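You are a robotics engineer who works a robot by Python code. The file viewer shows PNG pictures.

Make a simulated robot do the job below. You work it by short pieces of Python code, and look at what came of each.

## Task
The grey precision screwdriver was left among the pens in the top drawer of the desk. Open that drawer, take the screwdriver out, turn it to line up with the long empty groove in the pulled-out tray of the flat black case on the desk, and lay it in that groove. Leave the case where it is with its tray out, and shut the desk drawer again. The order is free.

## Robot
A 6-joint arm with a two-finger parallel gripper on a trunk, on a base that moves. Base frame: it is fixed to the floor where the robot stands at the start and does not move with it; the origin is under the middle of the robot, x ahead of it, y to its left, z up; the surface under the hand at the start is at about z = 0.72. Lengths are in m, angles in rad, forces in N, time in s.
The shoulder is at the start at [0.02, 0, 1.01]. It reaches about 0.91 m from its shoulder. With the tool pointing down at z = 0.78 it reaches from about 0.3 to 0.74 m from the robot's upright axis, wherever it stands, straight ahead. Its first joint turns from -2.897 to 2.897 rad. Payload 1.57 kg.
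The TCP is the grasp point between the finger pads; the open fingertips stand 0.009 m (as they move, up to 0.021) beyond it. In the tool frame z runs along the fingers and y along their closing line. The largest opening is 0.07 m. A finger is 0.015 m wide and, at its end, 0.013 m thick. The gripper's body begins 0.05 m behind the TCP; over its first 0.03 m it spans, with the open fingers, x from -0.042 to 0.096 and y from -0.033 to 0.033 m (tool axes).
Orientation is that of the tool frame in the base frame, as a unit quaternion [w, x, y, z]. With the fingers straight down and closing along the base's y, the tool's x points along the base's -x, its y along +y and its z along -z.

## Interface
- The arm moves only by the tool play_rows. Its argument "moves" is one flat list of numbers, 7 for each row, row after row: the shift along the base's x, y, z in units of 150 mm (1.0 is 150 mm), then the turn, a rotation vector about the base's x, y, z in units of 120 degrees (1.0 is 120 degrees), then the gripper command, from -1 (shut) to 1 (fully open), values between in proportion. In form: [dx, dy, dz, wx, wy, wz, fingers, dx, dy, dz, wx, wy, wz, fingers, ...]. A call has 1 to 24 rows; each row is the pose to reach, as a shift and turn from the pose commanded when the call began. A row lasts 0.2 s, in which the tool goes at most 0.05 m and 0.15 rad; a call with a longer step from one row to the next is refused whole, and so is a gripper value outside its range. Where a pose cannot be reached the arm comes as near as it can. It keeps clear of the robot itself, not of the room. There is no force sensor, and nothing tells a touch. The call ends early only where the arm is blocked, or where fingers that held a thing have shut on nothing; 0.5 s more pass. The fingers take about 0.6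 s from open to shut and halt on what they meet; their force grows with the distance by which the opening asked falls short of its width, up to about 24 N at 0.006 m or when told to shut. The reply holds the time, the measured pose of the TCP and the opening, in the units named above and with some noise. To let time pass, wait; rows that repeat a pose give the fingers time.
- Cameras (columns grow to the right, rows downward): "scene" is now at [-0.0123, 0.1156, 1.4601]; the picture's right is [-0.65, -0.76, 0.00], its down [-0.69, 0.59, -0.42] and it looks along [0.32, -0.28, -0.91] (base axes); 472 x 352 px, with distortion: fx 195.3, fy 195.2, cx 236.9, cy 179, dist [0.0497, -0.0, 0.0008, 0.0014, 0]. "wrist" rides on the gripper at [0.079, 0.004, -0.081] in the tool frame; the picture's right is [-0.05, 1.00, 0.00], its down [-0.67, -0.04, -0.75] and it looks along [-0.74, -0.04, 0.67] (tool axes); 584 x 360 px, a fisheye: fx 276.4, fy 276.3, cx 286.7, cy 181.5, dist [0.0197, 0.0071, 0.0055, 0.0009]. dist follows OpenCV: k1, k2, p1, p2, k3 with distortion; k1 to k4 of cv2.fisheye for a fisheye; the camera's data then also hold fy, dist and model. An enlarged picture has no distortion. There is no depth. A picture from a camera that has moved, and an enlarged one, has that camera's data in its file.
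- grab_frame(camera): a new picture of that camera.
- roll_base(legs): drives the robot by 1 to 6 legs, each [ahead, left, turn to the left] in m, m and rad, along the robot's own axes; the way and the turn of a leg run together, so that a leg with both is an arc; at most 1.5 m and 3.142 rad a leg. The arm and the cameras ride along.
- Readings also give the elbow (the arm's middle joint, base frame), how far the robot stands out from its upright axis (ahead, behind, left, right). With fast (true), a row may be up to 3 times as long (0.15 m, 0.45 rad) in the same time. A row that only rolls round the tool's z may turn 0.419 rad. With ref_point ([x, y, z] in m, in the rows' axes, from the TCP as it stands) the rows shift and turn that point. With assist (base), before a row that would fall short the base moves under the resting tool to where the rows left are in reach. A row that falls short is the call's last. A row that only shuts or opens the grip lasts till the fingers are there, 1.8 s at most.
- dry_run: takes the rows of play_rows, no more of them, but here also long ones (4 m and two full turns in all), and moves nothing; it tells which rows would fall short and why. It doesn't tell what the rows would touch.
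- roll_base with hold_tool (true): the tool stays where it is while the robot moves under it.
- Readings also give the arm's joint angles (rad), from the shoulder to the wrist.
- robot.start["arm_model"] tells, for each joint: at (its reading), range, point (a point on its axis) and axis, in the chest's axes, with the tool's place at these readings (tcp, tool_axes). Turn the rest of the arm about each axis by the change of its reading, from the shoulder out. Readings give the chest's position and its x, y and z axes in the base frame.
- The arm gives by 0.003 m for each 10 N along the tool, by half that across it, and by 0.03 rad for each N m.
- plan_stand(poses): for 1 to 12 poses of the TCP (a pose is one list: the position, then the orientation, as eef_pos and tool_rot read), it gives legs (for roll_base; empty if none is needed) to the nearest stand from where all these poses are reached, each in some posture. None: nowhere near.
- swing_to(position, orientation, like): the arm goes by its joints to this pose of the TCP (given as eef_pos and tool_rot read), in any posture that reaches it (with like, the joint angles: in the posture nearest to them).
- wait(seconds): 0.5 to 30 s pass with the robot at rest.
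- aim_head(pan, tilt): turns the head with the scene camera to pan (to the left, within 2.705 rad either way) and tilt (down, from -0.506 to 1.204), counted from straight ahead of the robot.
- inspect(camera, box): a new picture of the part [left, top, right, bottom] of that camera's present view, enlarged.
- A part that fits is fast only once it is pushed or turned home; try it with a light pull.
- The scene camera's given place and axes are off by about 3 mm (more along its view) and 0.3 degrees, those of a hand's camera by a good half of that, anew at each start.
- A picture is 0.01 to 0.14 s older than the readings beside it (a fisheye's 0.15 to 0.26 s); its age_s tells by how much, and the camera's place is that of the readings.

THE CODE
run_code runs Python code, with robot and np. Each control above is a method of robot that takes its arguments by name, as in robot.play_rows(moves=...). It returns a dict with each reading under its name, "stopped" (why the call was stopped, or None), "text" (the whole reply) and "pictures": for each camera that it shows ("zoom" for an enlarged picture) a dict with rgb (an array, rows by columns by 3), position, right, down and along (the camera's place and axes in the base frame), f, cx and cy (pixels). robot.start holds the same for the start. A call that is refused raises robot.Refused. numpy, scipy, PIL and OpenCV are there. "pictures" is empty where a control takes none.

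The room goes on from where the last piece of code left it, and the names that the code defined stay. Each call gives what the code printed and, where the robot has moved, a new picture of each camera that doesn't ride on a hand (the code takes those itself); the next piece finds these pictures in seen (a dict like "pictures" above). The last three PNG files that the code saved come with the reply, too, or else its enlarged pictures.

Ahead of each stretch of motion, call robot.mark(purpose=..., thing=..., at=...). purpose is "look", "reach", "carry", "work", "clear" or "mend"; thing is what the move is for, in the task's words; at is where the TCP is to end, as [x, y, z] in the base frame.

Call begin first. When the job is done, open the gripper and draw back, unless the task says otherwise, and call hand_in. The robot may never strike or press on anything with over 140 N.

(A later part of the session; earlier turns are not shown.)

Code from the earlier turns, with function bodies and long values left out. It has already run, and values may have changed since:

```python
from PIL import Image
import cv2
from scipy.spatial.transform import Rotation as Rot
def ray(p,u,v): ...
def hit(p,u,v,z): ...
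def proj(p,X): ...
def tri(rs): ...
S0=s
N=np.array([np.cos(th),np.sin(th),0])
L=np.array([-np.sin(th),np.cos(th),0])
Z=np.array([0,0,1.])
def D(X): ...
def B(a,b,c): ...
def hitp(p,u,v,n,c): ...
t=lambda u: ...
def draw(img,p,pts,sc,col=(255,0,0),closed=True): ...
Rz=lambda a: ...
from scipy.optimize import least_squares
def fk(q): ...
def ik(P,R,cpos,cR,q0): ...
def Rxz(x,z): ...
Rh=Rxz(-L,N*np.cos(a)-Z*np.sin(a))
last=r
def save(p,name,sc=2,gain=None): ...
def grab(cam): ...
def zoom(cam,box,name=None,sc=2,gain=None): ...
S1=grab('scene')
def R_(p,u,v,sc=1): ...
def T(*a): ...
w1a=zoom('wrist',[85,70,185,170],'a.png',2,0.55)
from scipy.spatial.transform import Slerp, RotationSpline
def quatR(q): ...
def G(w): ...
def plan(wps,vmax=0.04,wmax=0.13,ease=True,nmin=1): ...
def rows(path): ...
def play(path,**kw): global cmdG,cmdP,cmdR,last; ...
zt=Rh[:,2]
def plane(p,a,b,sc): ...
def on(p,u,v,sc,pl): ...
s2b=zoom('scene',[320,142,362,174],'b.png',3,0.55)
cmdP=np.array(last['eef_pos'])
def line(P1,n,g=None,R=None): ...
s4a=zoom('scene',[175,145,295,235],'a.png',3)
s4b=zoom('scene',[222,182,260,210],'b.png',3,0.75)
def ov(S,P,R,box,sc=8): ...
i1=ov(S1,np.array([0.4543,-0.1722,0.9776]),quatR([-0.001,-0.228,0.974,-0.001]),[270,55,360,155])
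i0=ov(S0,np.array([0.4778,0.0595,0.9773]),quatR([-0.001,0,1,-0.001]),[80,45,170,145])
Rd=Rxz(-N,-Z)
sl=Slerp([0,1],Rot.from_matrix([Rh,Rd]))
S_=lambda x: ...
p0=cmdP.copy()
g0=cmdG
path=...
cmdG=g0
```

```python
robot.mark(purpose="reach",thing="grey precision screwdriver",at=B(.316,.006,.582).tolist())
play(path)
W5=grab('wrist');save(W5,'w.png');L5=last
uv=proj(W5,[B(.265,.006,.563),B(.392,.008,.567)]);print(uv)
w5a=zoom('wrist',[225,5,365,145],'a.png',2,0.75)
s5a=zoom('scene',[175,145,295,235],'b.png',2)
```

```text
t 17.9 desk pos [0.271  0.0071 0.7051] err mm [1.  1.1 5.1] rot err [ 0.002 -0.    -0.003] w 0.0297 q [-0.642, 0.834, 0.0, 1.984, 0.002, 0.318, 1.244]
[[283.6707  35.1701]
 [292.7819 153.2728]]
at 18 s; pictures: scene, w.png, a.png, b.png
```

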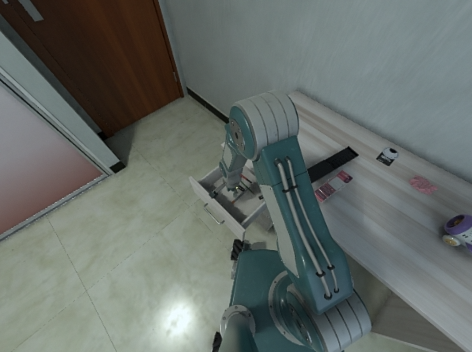

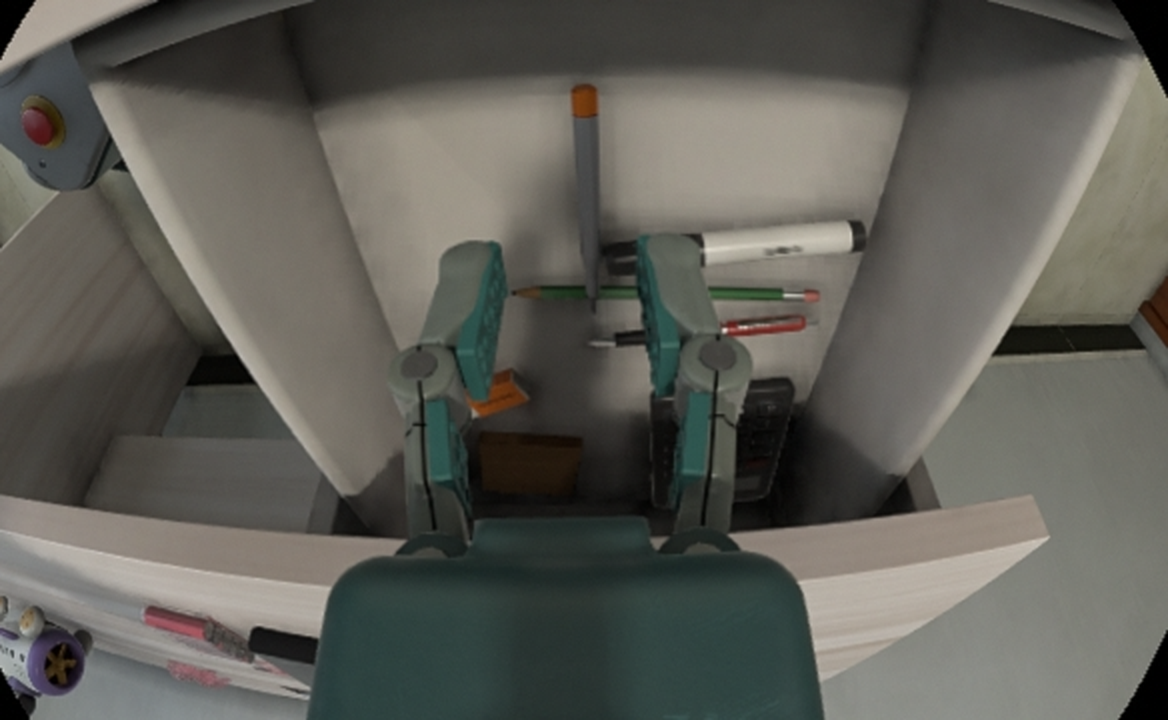

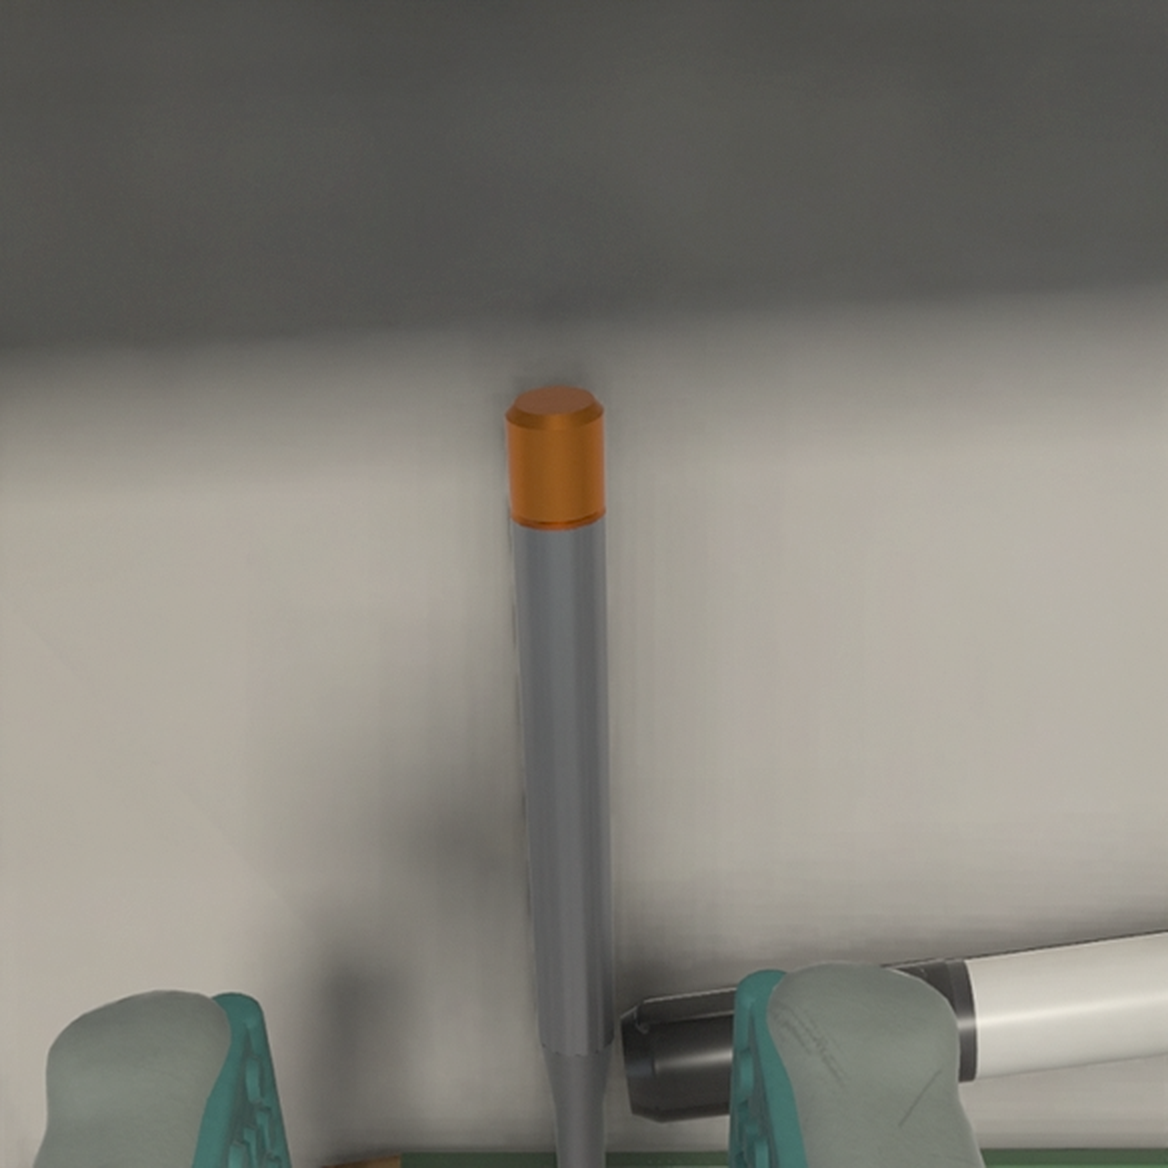

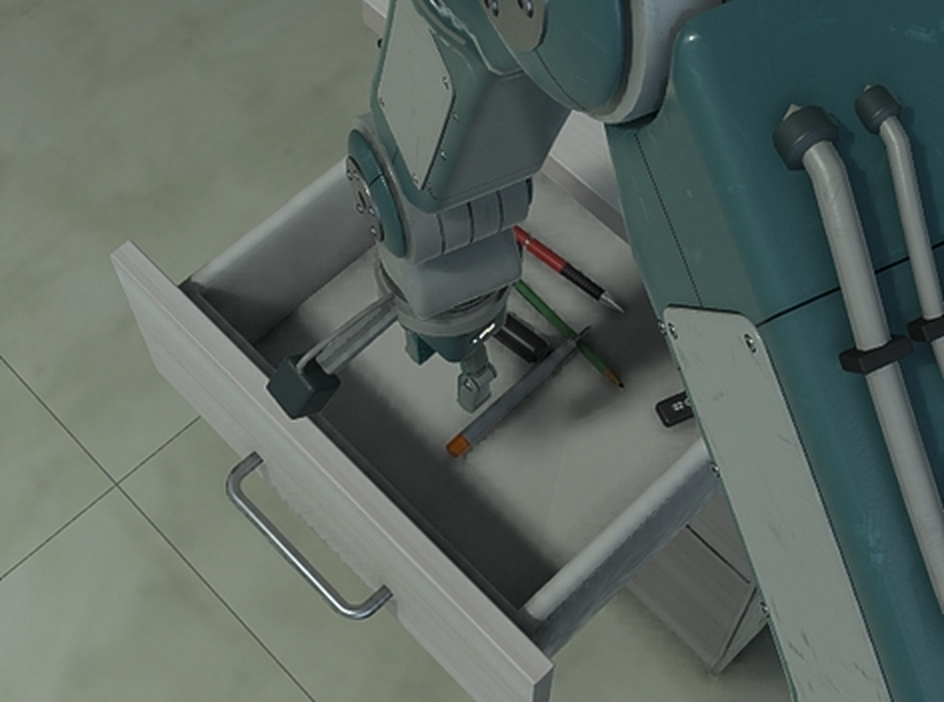

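```python
w5b=zoom('wrist',[245,110,325,190],'a.png',2,0.7)
w5c=zoom('wrist',[210,90,360,240],'b.png',2,0.7)
for p_ in (W5,w5a,w5b,w5c): print(p_['position'],p_['along'],p_['f'],p_['cx'],p_['cy'],p_['age_s'])
print(T((w5a,555,402,2),(s4b,398,784,3)))
X,e=T((w5a,555,402,2),(s4b,398,784,3));print(D(X),e)
print(last['text'])
```

```text
[ 0.1926 -0.0157  0.7857] [ 0.7308 -0.1449 -0.6671] 276.4 286.7 181.5 0.189
[ 0.1926 -0.0157  0.7857] [ 0.7308 -0.1449 -0.6671] 937.6 257.1 708.2 0.189
[ 0.1926 -0.0157  0.7857] [ 0.7308 -0.1449 -0.6671] 1962.4 304.7 522.7 0.189
[ 0.1926 -0.0157  0.7857] [ 0.7308 -0.1449 -0.6671] 1013.7 298.7 358.4 0.189
(array([ 0.2787, -0.0278,  0.5392]), array([1.6, 1.6]))
[0.2798 0.0122 0.5392] [1.6 1.6]
time_s: 17.9
eef_pos: [0.2692, -0.0316, 0.7051]
tool_rot: [0.0, 0.073, 0.997, 0.001]
width: 0.0297
joint angles: [-0.642, 0.834, 0.0, 1.984, 0.002, 0.318, 1.244]
elbow: [0.1999, -0.1686, 1.2235]
joints allow a turn about the tool's z of: [1.745, -4.189]
robot x, y, heading: [0.0504, -0.4357, 0.459]
stands out: [0.435, 0.374, 0.342, 0.332]
chest position: [0.0513, -0.4352, 1.0089]
chest axes: [[0.896, 0.444, -0.0012], [-0.444, 0.896, -0.0019], [0.0002, 0.0023, 1.0]]
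head pan, tilt: [0.201, 1.049]
at 18 s; pictures: a.png, b.png
```

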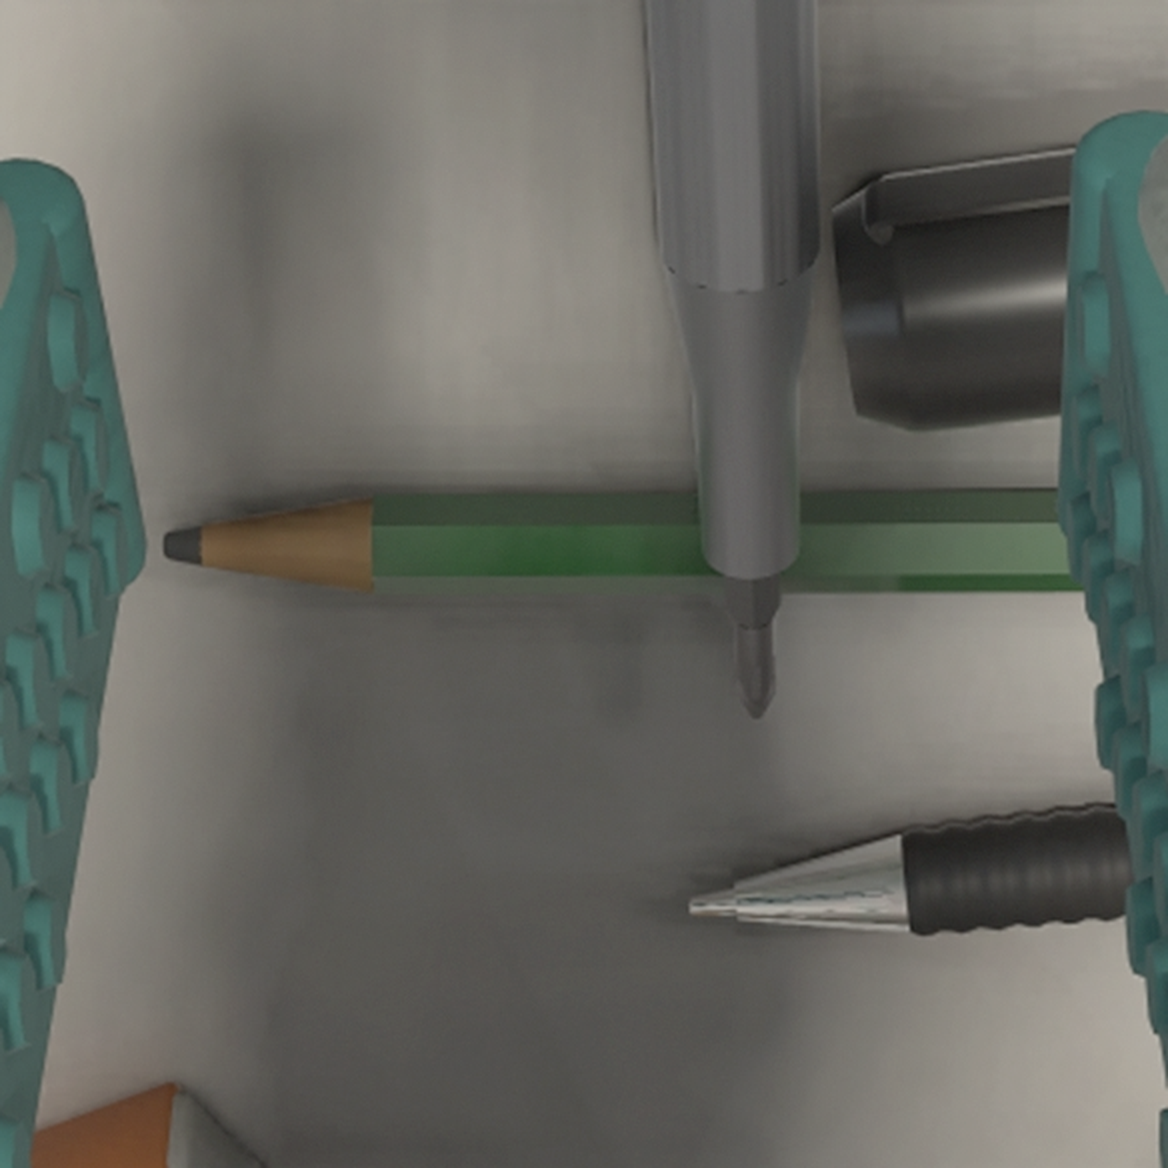

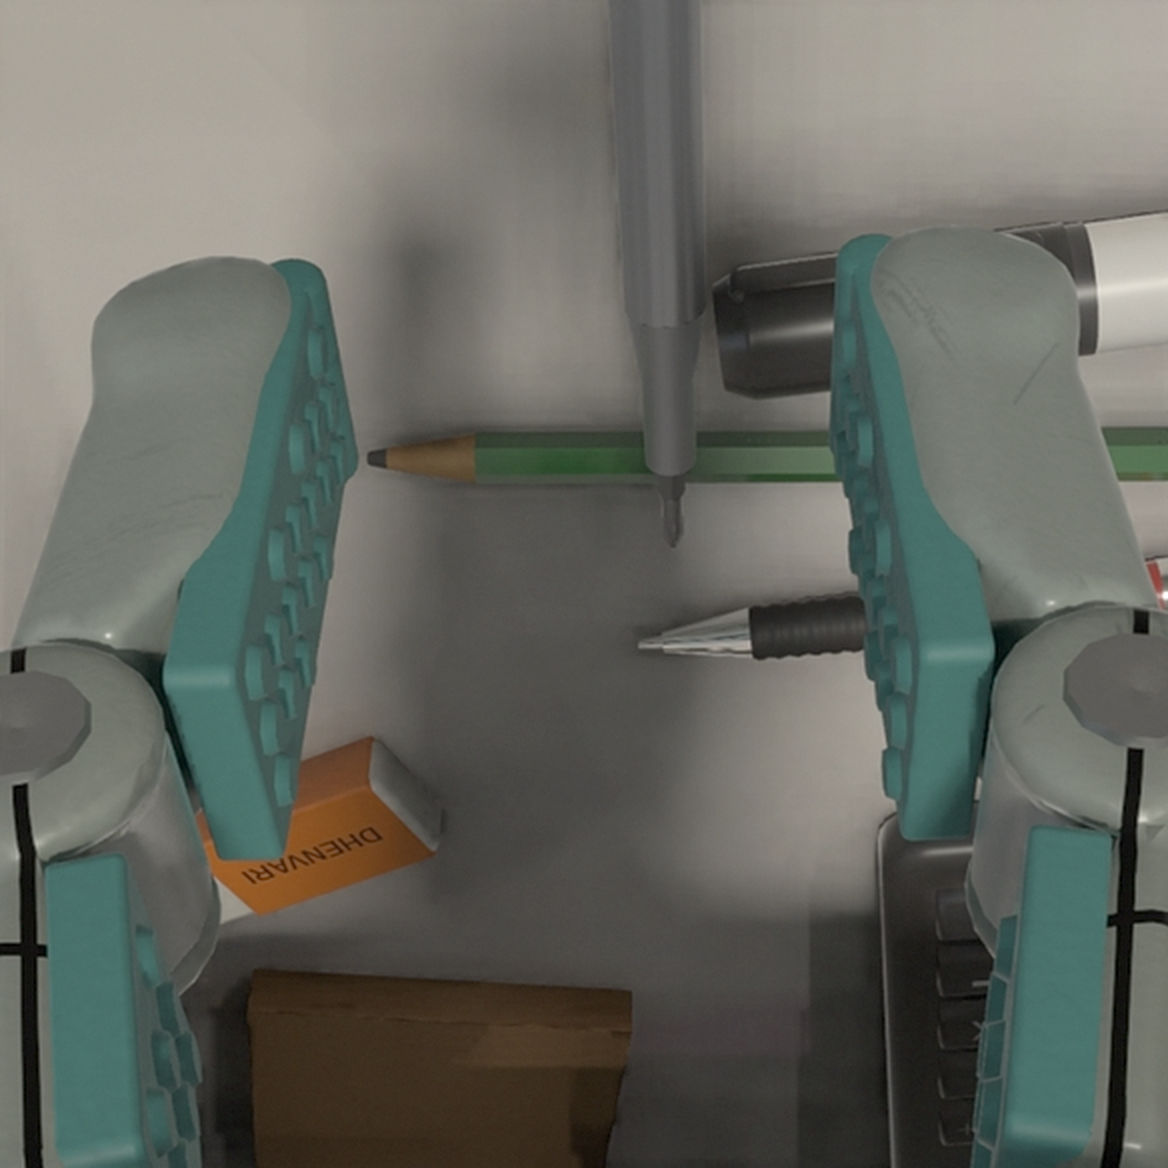

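```python
def pose(l): return np.array(l['eef_pos']),quatR(l['tool_rot'])
def tool(l,X): P,R=pose(l); return R.T@(X-P)
def ontool(p,l,u,v,sc,ax,val):
    P,R=pose(l); n=R[:,ax]; return tool(l,on(p,u,v,sc,(n,n@P+val)))
for nm,uv,x in [('L near',(78,168),.0075),('L far',(146,560),-.0075),('R near',(1078,122),.0075),('R far',(1060,510),-.0075)]:
    print(nm,ontool(w5b,L5,*uv,2,0,x))
print('cam in tool',tool(L5,W5['position']))
for zf in (0.55,0.56,0.57):
    print(zf,'cap',D(on(w5a,555,402,2,(Z,zf))),'tip',D(on(w5b,758,717,2,(Z,zf+.005))),'shoulder',D(on(w5b,740,240,2,(Z,zf+.003))),'marker',D(on(w5b,870,180,2,(Z,zf))))
for zz in (0.65,0.66,0.67): print([D(on(W5,*uv,2,(Z,zz))) for uv in [(100,68),(310,0),(990,0),(1125,40)]])
```

```text
L near [ 0.0075 -0.0152  0.0195]
L far [-0.0075 -0.0151  0.0185]
R near [0.0075 0.0153 0.0196]
R far [-0.0075  0.0153  0.0193]
cam in tool [ 0.0781  0.0047 -0.0806]
0.55 cap [0.2776 0.0125 0.55  ] tip [0.4112 0.0125 0.555 ] shoulder [0.3657 0.0124 0.553 ] marker [0.3632 0.022  0.55  ]
0.56 cap [0.274  0.0125 0.56  ] tip [0.4017 0.0124 0.565 ] shoulder [0.3583 0.0124 0.563 ] marker [0.3559 0.0215 0.56  ]
0.57 cap [0.2704 0.0125 0.57  ] tip [0.3922 0.0124 0.575 ] shoulder [0.3508 0.0124 0.573 ] marker [0.3487 0.0211 0.57  ]
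[array([ 0.209 , -0.1254,  0.65  ]), array([ 0.2094, -0.0524,  0.65  ]), array([0.209 , 0.1196, 0.65  ]), array([0.2089, 0.1761, 0.65  ])]
[array([ 0.2078, -0.1153,  0.66  ]), array([ 0.2082, -0.0477,  0.66  ]), array([0.2078, 0.1116, 0.66  ]), array([0.2077, 0.164 , 0.66  ])]
[array([ 0.2066, -0.1051,  0.67  ]), array([ 0.207 , -0.0429,  0.67  ]), array([0.2066, 0.1037, 0.67  ]), array([0.2066, 0.1519, 0.67  ])]
at 18 s; pictures: none, as the robot has not moved
```

```python
print([ontool(s5a,L5,*uv,2,2,-0.095) for uv in [(268,385),(293,418)]])
cmdP=np.array(last['eef_pos'])
play(plan([(B(.30,.0105,.678),Rd,G(.03)),(B(.319,.0125,.635),Rd,G(.03))],vmax=0.028))
W6=grab('wrist');save(W6,'w.png');L6=last
uv=proj(W6,[B(.274,.0125,.56),B(.4017,.0125,.565)]);print(uv)
w6a=zoom('wrist',[245,0,325,80],'a.png',2,0.7)
w6b=zoom('wrist',[245,125,335,215],'b.png',2,0.7)
```

```text
[array([ 0.1047,  0.0089, -0.095 ]), array([ 0.1072, -0.0126, -0.095 ])]
t 19.1 desk pos [0.3181 0.013  0.633 ] err mm [-0.9  0.5 -2. ] rot err [ 0.002 -0.     0.001] w 0.0297 q [-0.55, 1.044, 0.0, 1.82, 0.003, 0.274, 1.15]
[[280.171    8.019 ]
 [290.9957 179.0126]]
at 19 s; pictures: scene, w.png, a.png, b.png
```

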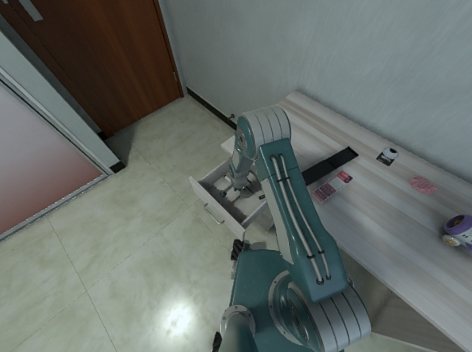

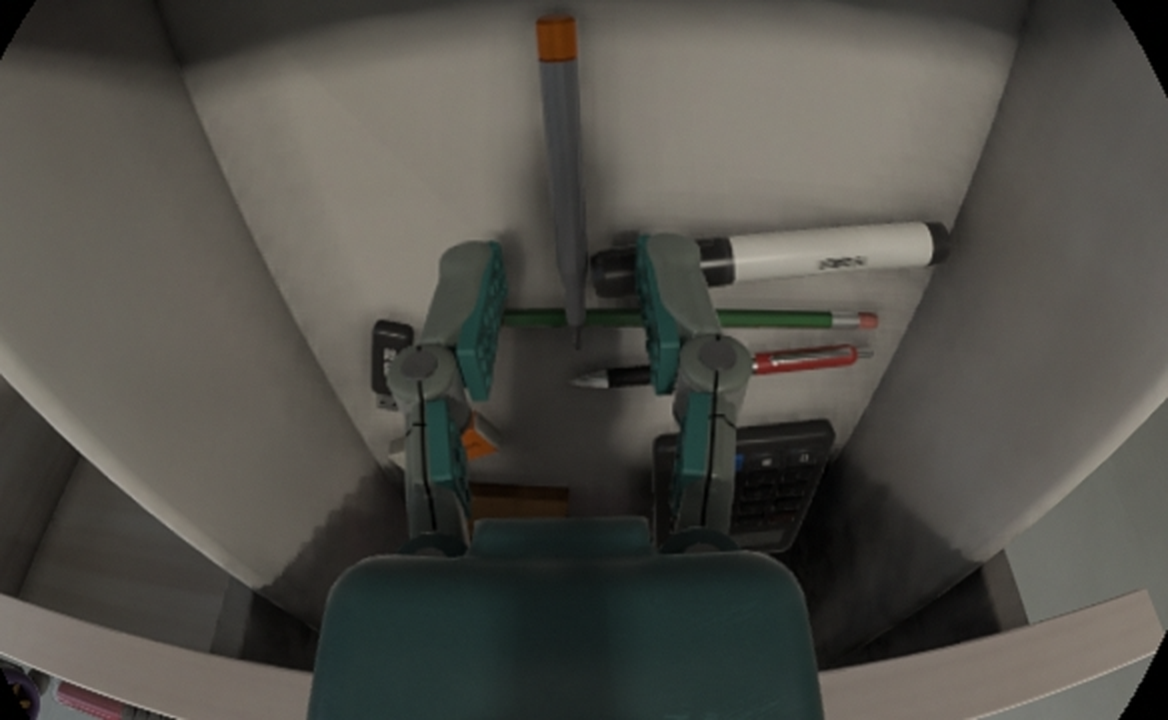

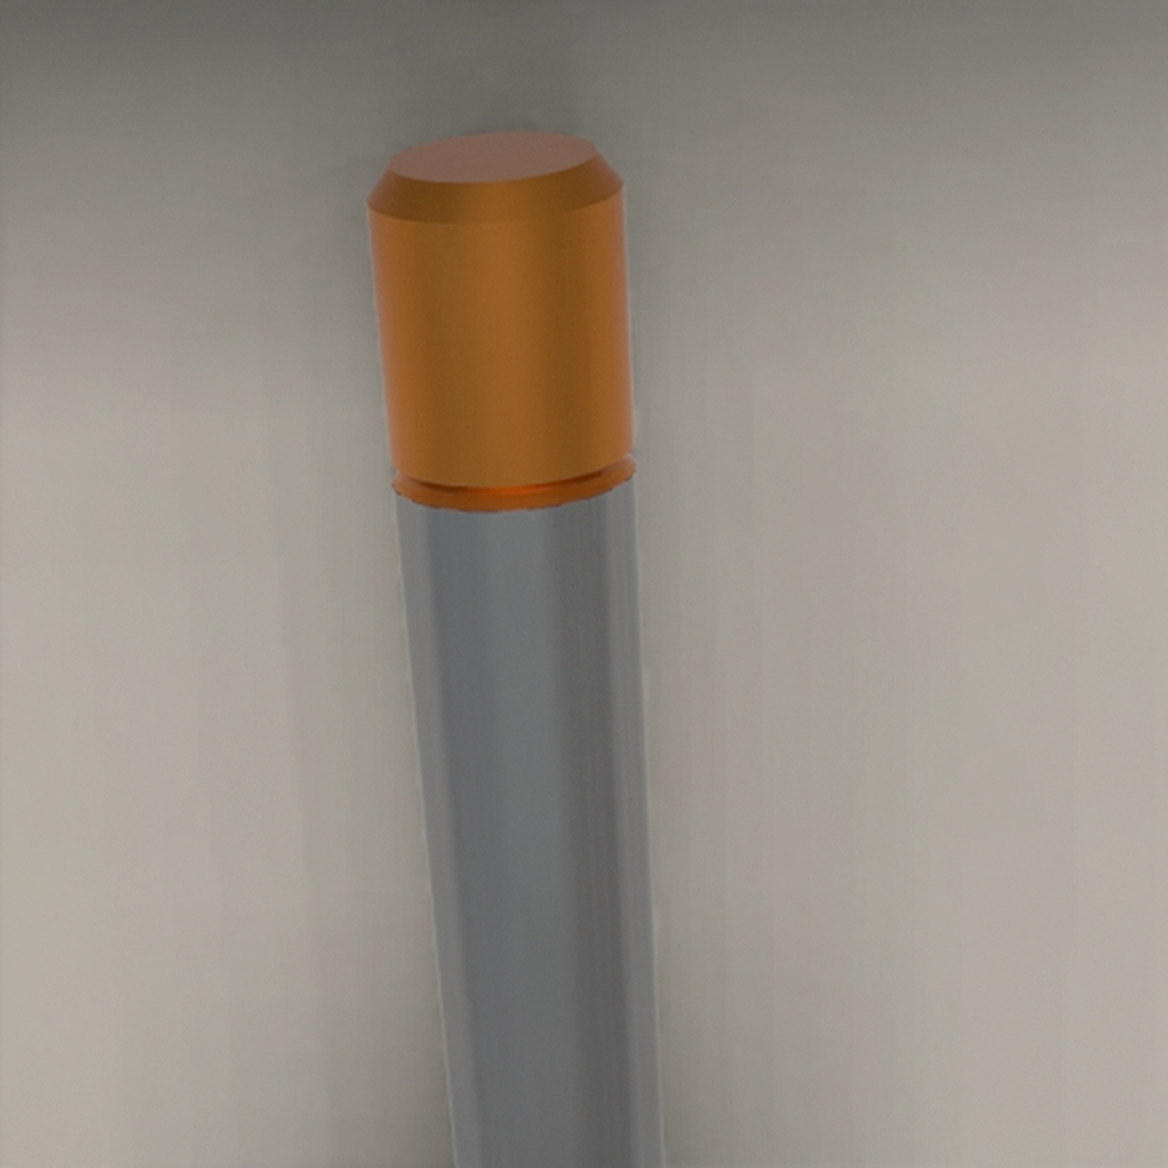

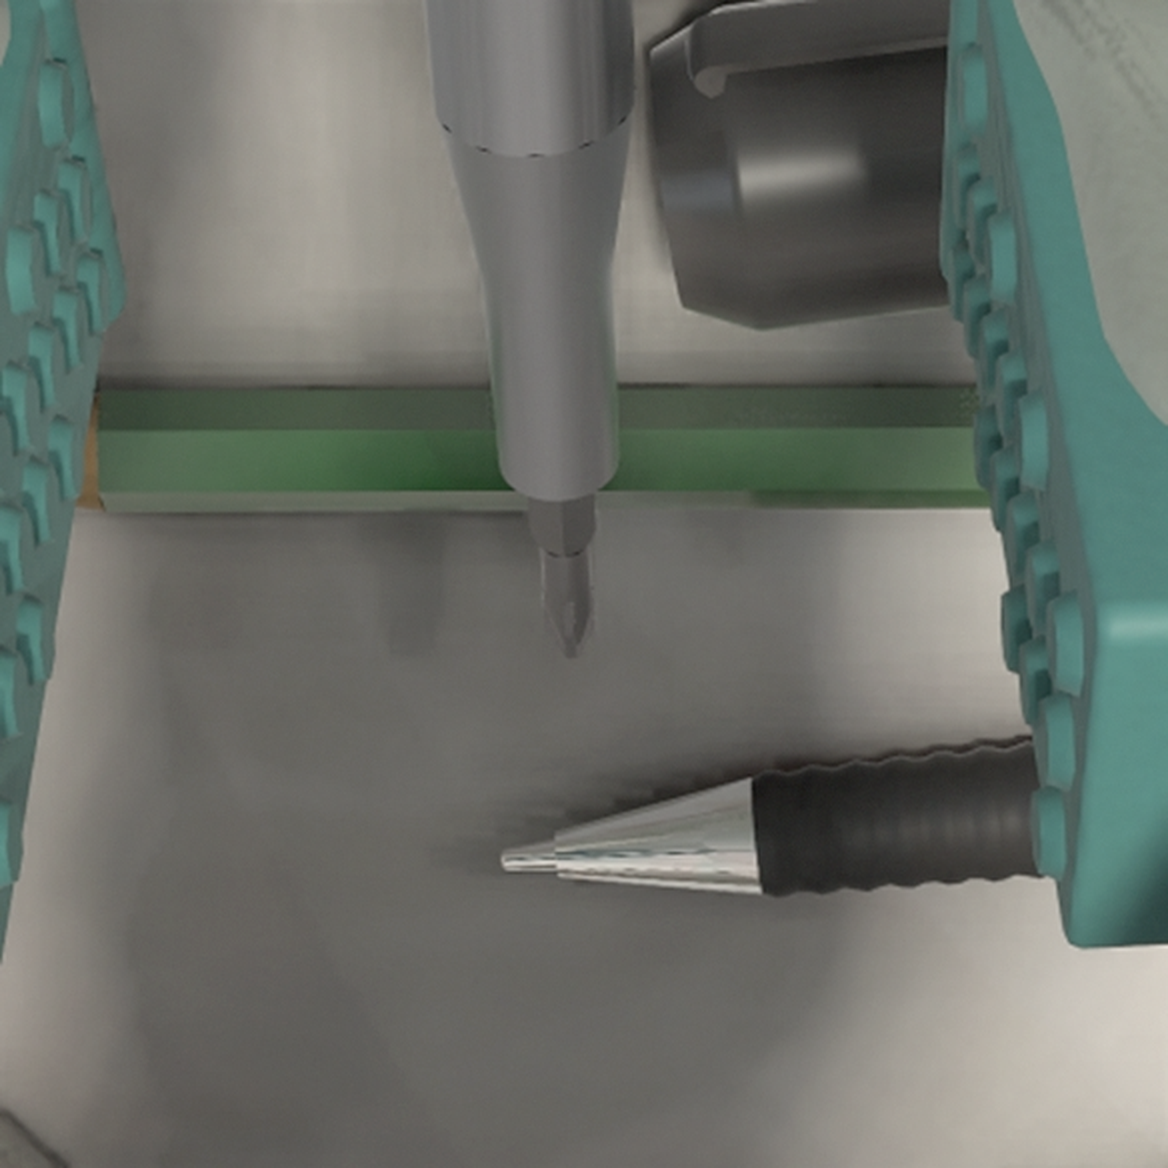

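```python
for nm,a_ in [('cap',[(w5a,555,401,2),(w6a,494,158,2)]),('cap ring top',[(w5a,557,529,2),(w6a,514,511,2)]),('tip',[(w5b,758,717,2),(w6b,572,657,2)]),('pen tip',[(w5b,690,907,2),(w6b,502,860,2)]),
  ('pencil wood',[(w5b,372,525,2),(w6b,97,431,2)]),('marker end',[(W5,864,235,2),(W6,947,243,2)]),('eraser',[(W5,819,296,2),(W6,877,321,2)]),('ferrule',[(W5,783,295,2),(W6,832,320,2)]),('marker cap',[(W5,704,249,2),(W6,734,260,2)])]:
    X,e=T(*a_);print(nm,D(X),e)
def ang(p,a,b,sc=2):
    return np.arccos(R_(p,*a,sc)[1]@R_(p,*b,sc)[1])
for zf in (0.55,0.555,0.56,0.565):
    print(zf,[round(1000*np.linalg.norm(on(p_,*a,2,(Z,zf))-on(p_,*b,2,(Z,zf))),2) for p_,a,b in [(w5a,(506,417),(604,410)),(w6a,(367,205),(624,186))]],
      [round(1000*np.linalg.norm(on(p_,*a,2,(Z,zf))-on(q_,*b,2,(Z,zf+.005))),2) for p_,q_,a,b in [(w5a,w5b,(555,401),(758,717)),(w6a,w6b,(494,158),(572,657))]])
# dense check: match the two views on horizontal planes
from scipy.ndimage import map_coordinates
def ortho(p,z,nr,lr,res=0.0005):
    n_,l_=np.meshgrid(np.arange(*nr,res),np.arange(*lr,res),indexing='ij')
    X=n_[...,None]*N+l_[...,None]*L+z*Z
    uv=proj(p,X.reshape(-1,3))
    return np.stack([map_coordinates(p['rgb'][...,k].astype(float),[uv[:,1],uv[:,0]],order=1).reshape(n_.shape) for k in range(3)],-1)
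for nm,nr,lr in [('pencil end',(.38,.41),(.10,.15)),('marker end',(.335,.375),(.085,.16))]:
    sc_=[]
    for z_ in np.arange(.54,.58,.001):
        A=ortho(W5,z_,nr,lr);Bm=ortho(W6,z_,nr,lr);A-=A.mean((0,1));Bm-=Bm.mean((0,1))
        sc_.append(((A*Bm).sum()/np.sqrt((A*A).sum()*(Bm*Bm).sum()),z_))
    print(nm,max(sc_))
```

```text
cap [0.2736 0.0119 0.5613] [0.6 0.6]
cap ring top [0.2844 0.0118 0.5689] [0.4 0.4]
tip [0.4226 0.0114 0.5422] [1.2 1.2]
pen tip [0.4512 0.0046 0.5367] [1.2 1.2]
pencil wood [ 0.392  -0.0177  0.5503] [1.2 1.2]
marker end [0.359  0.1656 0.5477] [0.8 0.8]
eraser [0.4185 0.158  0.5324] [0.7 0.7]
ferrule [0.4196 0.1338 0.5299] [0.6 0.6]
marker cap [0.381 0.077 0.532] [0.6 0.6]
0.55 [np.float64(11.57), np.float64(11.53)] [np.float64(133.78), np.float64(131.79)]
0.555 [np.float64(11.33), np.float64(11.17)] [np.float64(130.84), np.float64(127.56)]
0.56 [np.float64(11.08), np.float64(10.81)] [np.float64(127.91), np.float64(123.33)]
0.565 [np.float64(10.84), np.float64(10.46)] [np.float64(124.98), np.float64(119.1)]
pencil end (np.float64(0.8714211566369578), np.float64(0.54))
marker end (np.float64(0.8553589112882141), np.float64(0.54))
at 19 s; pictures: none, as the robot has not moved
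```

```python
def match(pa,pb,Xd,half=0.008,res=0.0002,srch=0.006):
    n0,l0,z0=Xd
    A=ortho(pa,z0,(n0-half,n0+half+1e-9),(l0-half,l0+half+1e-9),res).astype(np.float32)
    Bm=ortho(pb,z0,(n0-half-srch,n0+half+srch+1e-9),(l0-half-srch,l0+half+srch+1e-9),res).astype(np.float32)
    m=cv2.matchTemplate(Bm,A,cv2.TM_CCOEFF_NORMED);i,j=np.unravel_index(m.argmax(),m.shape)
    Xa=B(n0,l0,z0);Xb=B(n0+i*res-srch,l0+j*res-srch,z0)
    da=Xa-pa['position'];db=Xb-pb['position']
    return da/np.linalg.norm(da),db/np.linalg.norm(db),m.max()
M=[]
for nm,a_,b_ in [('cap',(w5a,555,401,2),(w6a,494,158,2)),('capl',(w5a,506,417,2),(w6a,367,205,2)),('capr',(w5a,604,410,2),(w6a,624,186,2)),('tip',(w5b,758,717,2),(w6b,572,657,2)),('pen tip',(w5b,690,907,2),(w6b,502,860,2)),('pencil wood',(w5b,372,525,2),(w6b,97,431,2)),('shoulder top',(w5b,741,292,2),(w6b,535,156,2)),('clip',(w5b,882,235,2),(w6b,712,84,2))]:
    M.append((nm,R_(*a_)[1],R_(*b_)[1],0.0004))
for nm,uv in [('marker end',(852,236)),('text',(782,250)),('marker cap',(706,240)),('ferrule',(795,295)),('pen end',(800,324)),('usb',(0,0))]:
    if nm=='usb': continue
    da,db,s_=match(W5,W6,D(on(W5,*uv,2,(Z,0.55))),half=0.012);print(nm,s_);M.append((nm,da,db,0.001))
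for nm,a_,b_ in [('desk low',(W5,1032,495,2),(W6,1147,590,2)),('eraser',(W5,510,371,2),(W6,476,413,2)),('box',(W5,583,438,2),(W6,569,489,2))]:
    M.append((nm,R_(*a_)[1],R_(*b_)[1],0.003))
def ba(M,o1,o2,sr=0.004,stp=0.001):
    X0=np.array([tri([(o1,m[1]),(o2,m[2])])[0] for m in M])
    def f(x):
        R1=Rot.from_rotvec(x[:3]).as_matrix();oo=o1+x[3:6];X=x[6:].reshape(-1,3);r=[x[:3]/sr,x[3:6]/stp]
        for m,Xi in zip(M,X):
            a=Xi-oo;b=Xi-o2
            r+= [(a/np.linalg.norm(a)-R1@m[1])/m[3],(b/np.linalg.norm(b)-m[2])/m[3]]
        return np.concatenate(r)
    s_=least_squares(f,np.r_[np.zeros(6),X0.ravel()],x_scale=1e-3)
    C=np.linalg.inv(s_.jac.T@s_.jac);sd=np.sqrt(np.diag(C))
    print('rot',D(s_.x[:3]),'t',D(s_.x[3:6]),'cost',s_.cost)
    for i,m in enumerate(M): print(m[0],D(s_.x[6+3*i:9+3*i]),'sd z',round(sd[8+3*i],4))
ba(M,W5['position'],W6['position'])
print(tool(L6,W6['position']),pose(L6)[1].T@W6['along'],pose(L5)[1].T@W5['along'])
```

```text
marker end 0.9689817
text 0.94043213
marker cap 0.91844887
ferrule 0.91169405
pen end 0.9639288
rot [-0.0029  0.0027 -0.    ] t [-0.0007 -0.0012 -0.0005] cost 3.849586177351833
cap [0.2771 0.0107 0.5467] sd z 0.0023
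capl [0.2786 0.0048 0.5467] sd z 0.0023
capr [0.2786 0.0165 0.5462] sd z 0.0023
tip [0.4145 0.0106 0.5489] sd z 0.0029
pen tip [0.4429 0.004  0.543 ] sd z 0.003
pencil wood [ 0.397  -0.0198  0.5435] sd z 0.0028
shoulder top [0.3711 0.0105 0.5492] sd z 0.0038
clip [0.3686 0.021  0.5464] sd z 0.0055
marker end [0.353  0.1505 0.5563] sd z 0.0027
text [0.3595 0.1098 0.5599] sd z 0.003
marker cap [0.357  0.0695 0.5545] sd z 0.0052
ferrule [0.4009 0.1298 0.5488] sd z 0.0033
pen end [0.4244 0.1385 0.5496] sd z 0.0033
desk low [0.4098 0.2331 0.6904] sd z 0.0011
eraser [ 0.4816 -0.0499  0.5299] sd z 0.0098
box [ 0.55   -0.0019  0.5413] sd z 0.0093
[ 0.0776  0.0047 -0.0789] [-0.7444 -0.0407  0.6665] [-0.7442 -0.0382  0.6669]
at 19 s; pictures: none, as the robot has not moved
```

```python
S6=grab('scene');W6b=grab('wrist');print(W6b['position'],W6['position'])
uv=proj(S6,[B(.32,.0,.58)])[0];print(uv)
s6a=zoom('scene',[uv[0]-20,uv[1]-15,uv[0]+20,uv[1]+15],'a.png',3,0.7)
P,R=pose(L6)
print((proj(s6a,[P+R@x for x in np.array([[.0075,-.015,.0195],[.0075,-.028,.0195],[-.0075,-.028,.0195],[.0075,.015,.0195]])])+.5)*3)
```

```text
[ 0.2405 -0.017   0.7119] [ 0.2405 -0.017   0.7119]
[240.1316 195.9094]
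[[679.1884 508.6795]
 [745.8446 571.102 ]
 [823.8268 501.8207]
 [527.8362 366.9403]]
at 19 s; pictures: a.png
```

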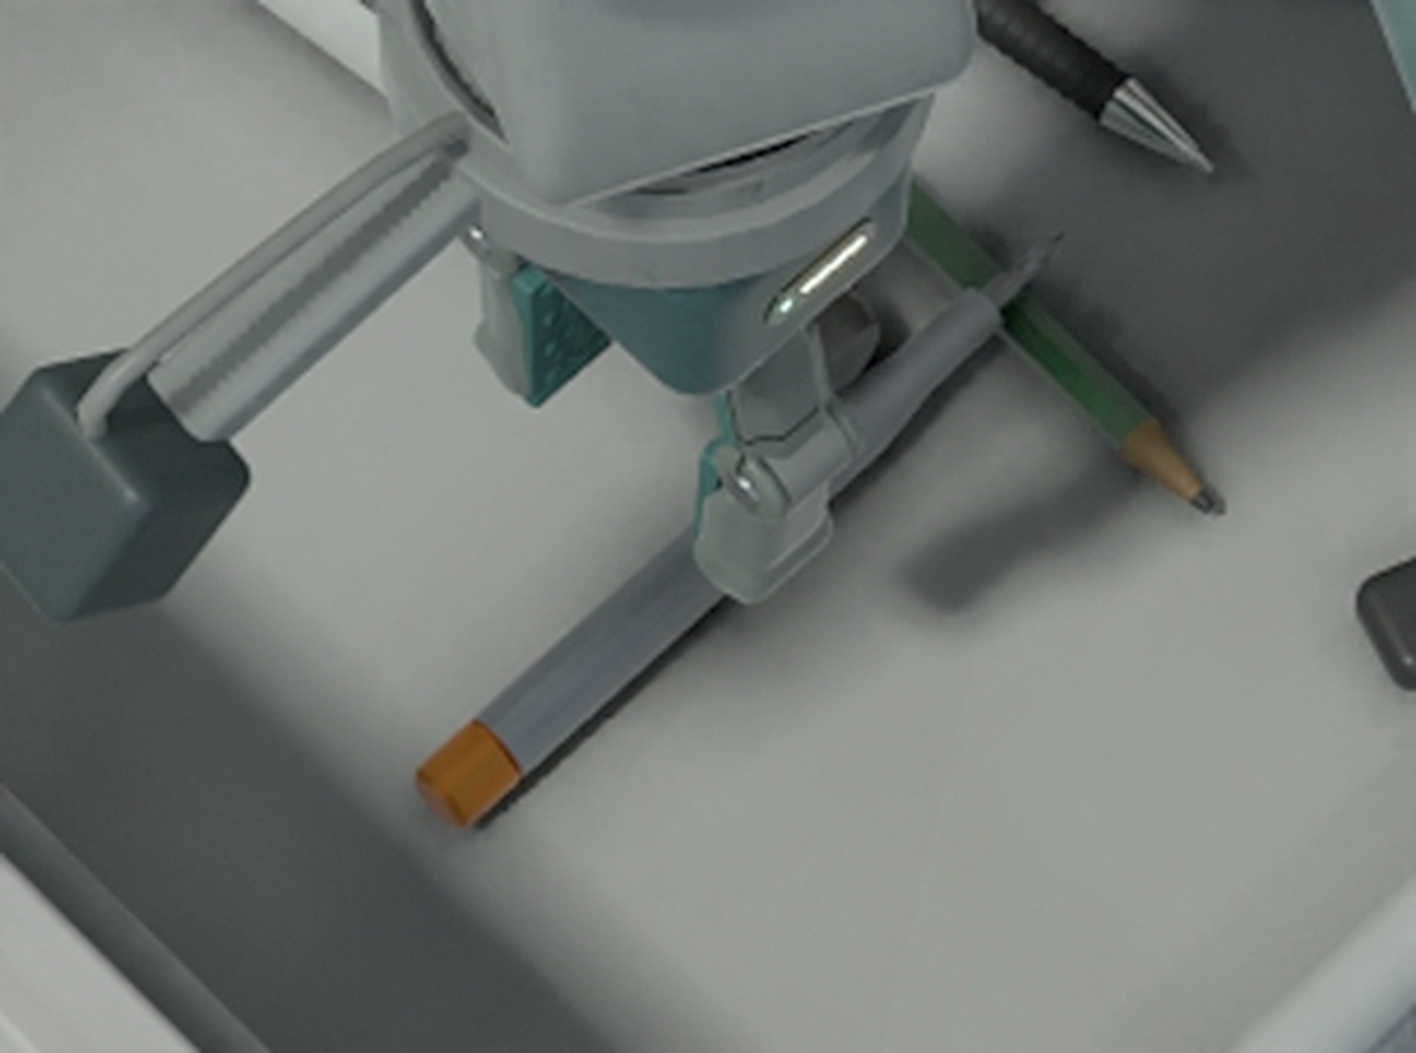

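```python
def withpose(z,W):
    q=dict(z)
    for k in('position','right','down','along'): q[k]=W[k]
    return q
def padcorner(W,l):
    P,R=pose(l);n=R[:,0]
    return on(withpose(w5b,W),1078,118,2,(n,n@W['position']-(0.078-0.0075)))
pc=padcorner(W6,L6);print('pad corner',D(pc))
def shifted(s,uv,X,sc=3):
    o,d=R_(s,*uv,sc);v=X-o;q=dict(s);q['position']=s['position']+(v-d*(v@d));print('shift',D(v-d*(v@d)));return q
s6c=shifted(s6a,(537,407),pc)
for nm,a_ in [('cap',[(s6c,440,801,3),(w6a,494,158,2)]),('tip',[(s6c,1062,234,3),(w6b,572,657,2)]),('pen tip',[(s6c,1212,170,3),(w6b,502,860,2)])]:
    X,e=T(*a_);print(nm,D(X),e)
```

```text
pad corner [0.3109 0.0281 0.6118]
shift [0.0024 0.0041 0.0023]
cap [0.2747 0.0112 0.5599] [0.5 0.5]
tip [0.4037 0.012  0.5601] [1.2 1.2]
pen tip [0.4302 0.0058 0.5544] [1.1 1.1]
at 19 s; pictures: none, as the robot has not moved
```

```python
c6=cmdP.copy()
play(plan([(c6+B(.010,-.001,-.022),Rd,G(.03)),(c6+B(.0115,-.0012,-.045),Rd,G(.03))],vmax=0.02))
W7=grab('wrist');L7=last;print(D(W7['position']-W6['position']),tool(L7,W7['position']))
save(W7,'w.png')
w7a=zoom('wrist',[245,0,325,80])
w7b=zoom('wrist',[245,155,335,245],'b.png',2,0.7)
s7a=zoom('scene',[224,180,264,210],'a.png',3,0.7)
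```

```text
t 20.0 desk pos [0.3322 0.0098 0.5863] err mm [ 1.7 -1.5 -3.7] rot err [0.    0.    0.001] w 0.0297 q [-0.522, 1.161, 0.0, 1.742, 0.002, 0.236, 1.122]
[ 0.0132 -0.0028 -0.0427] [ 0.0785  0.0049 -0.0829]
at 20 s; pictures: scene, w.png, b.png, a.png
```

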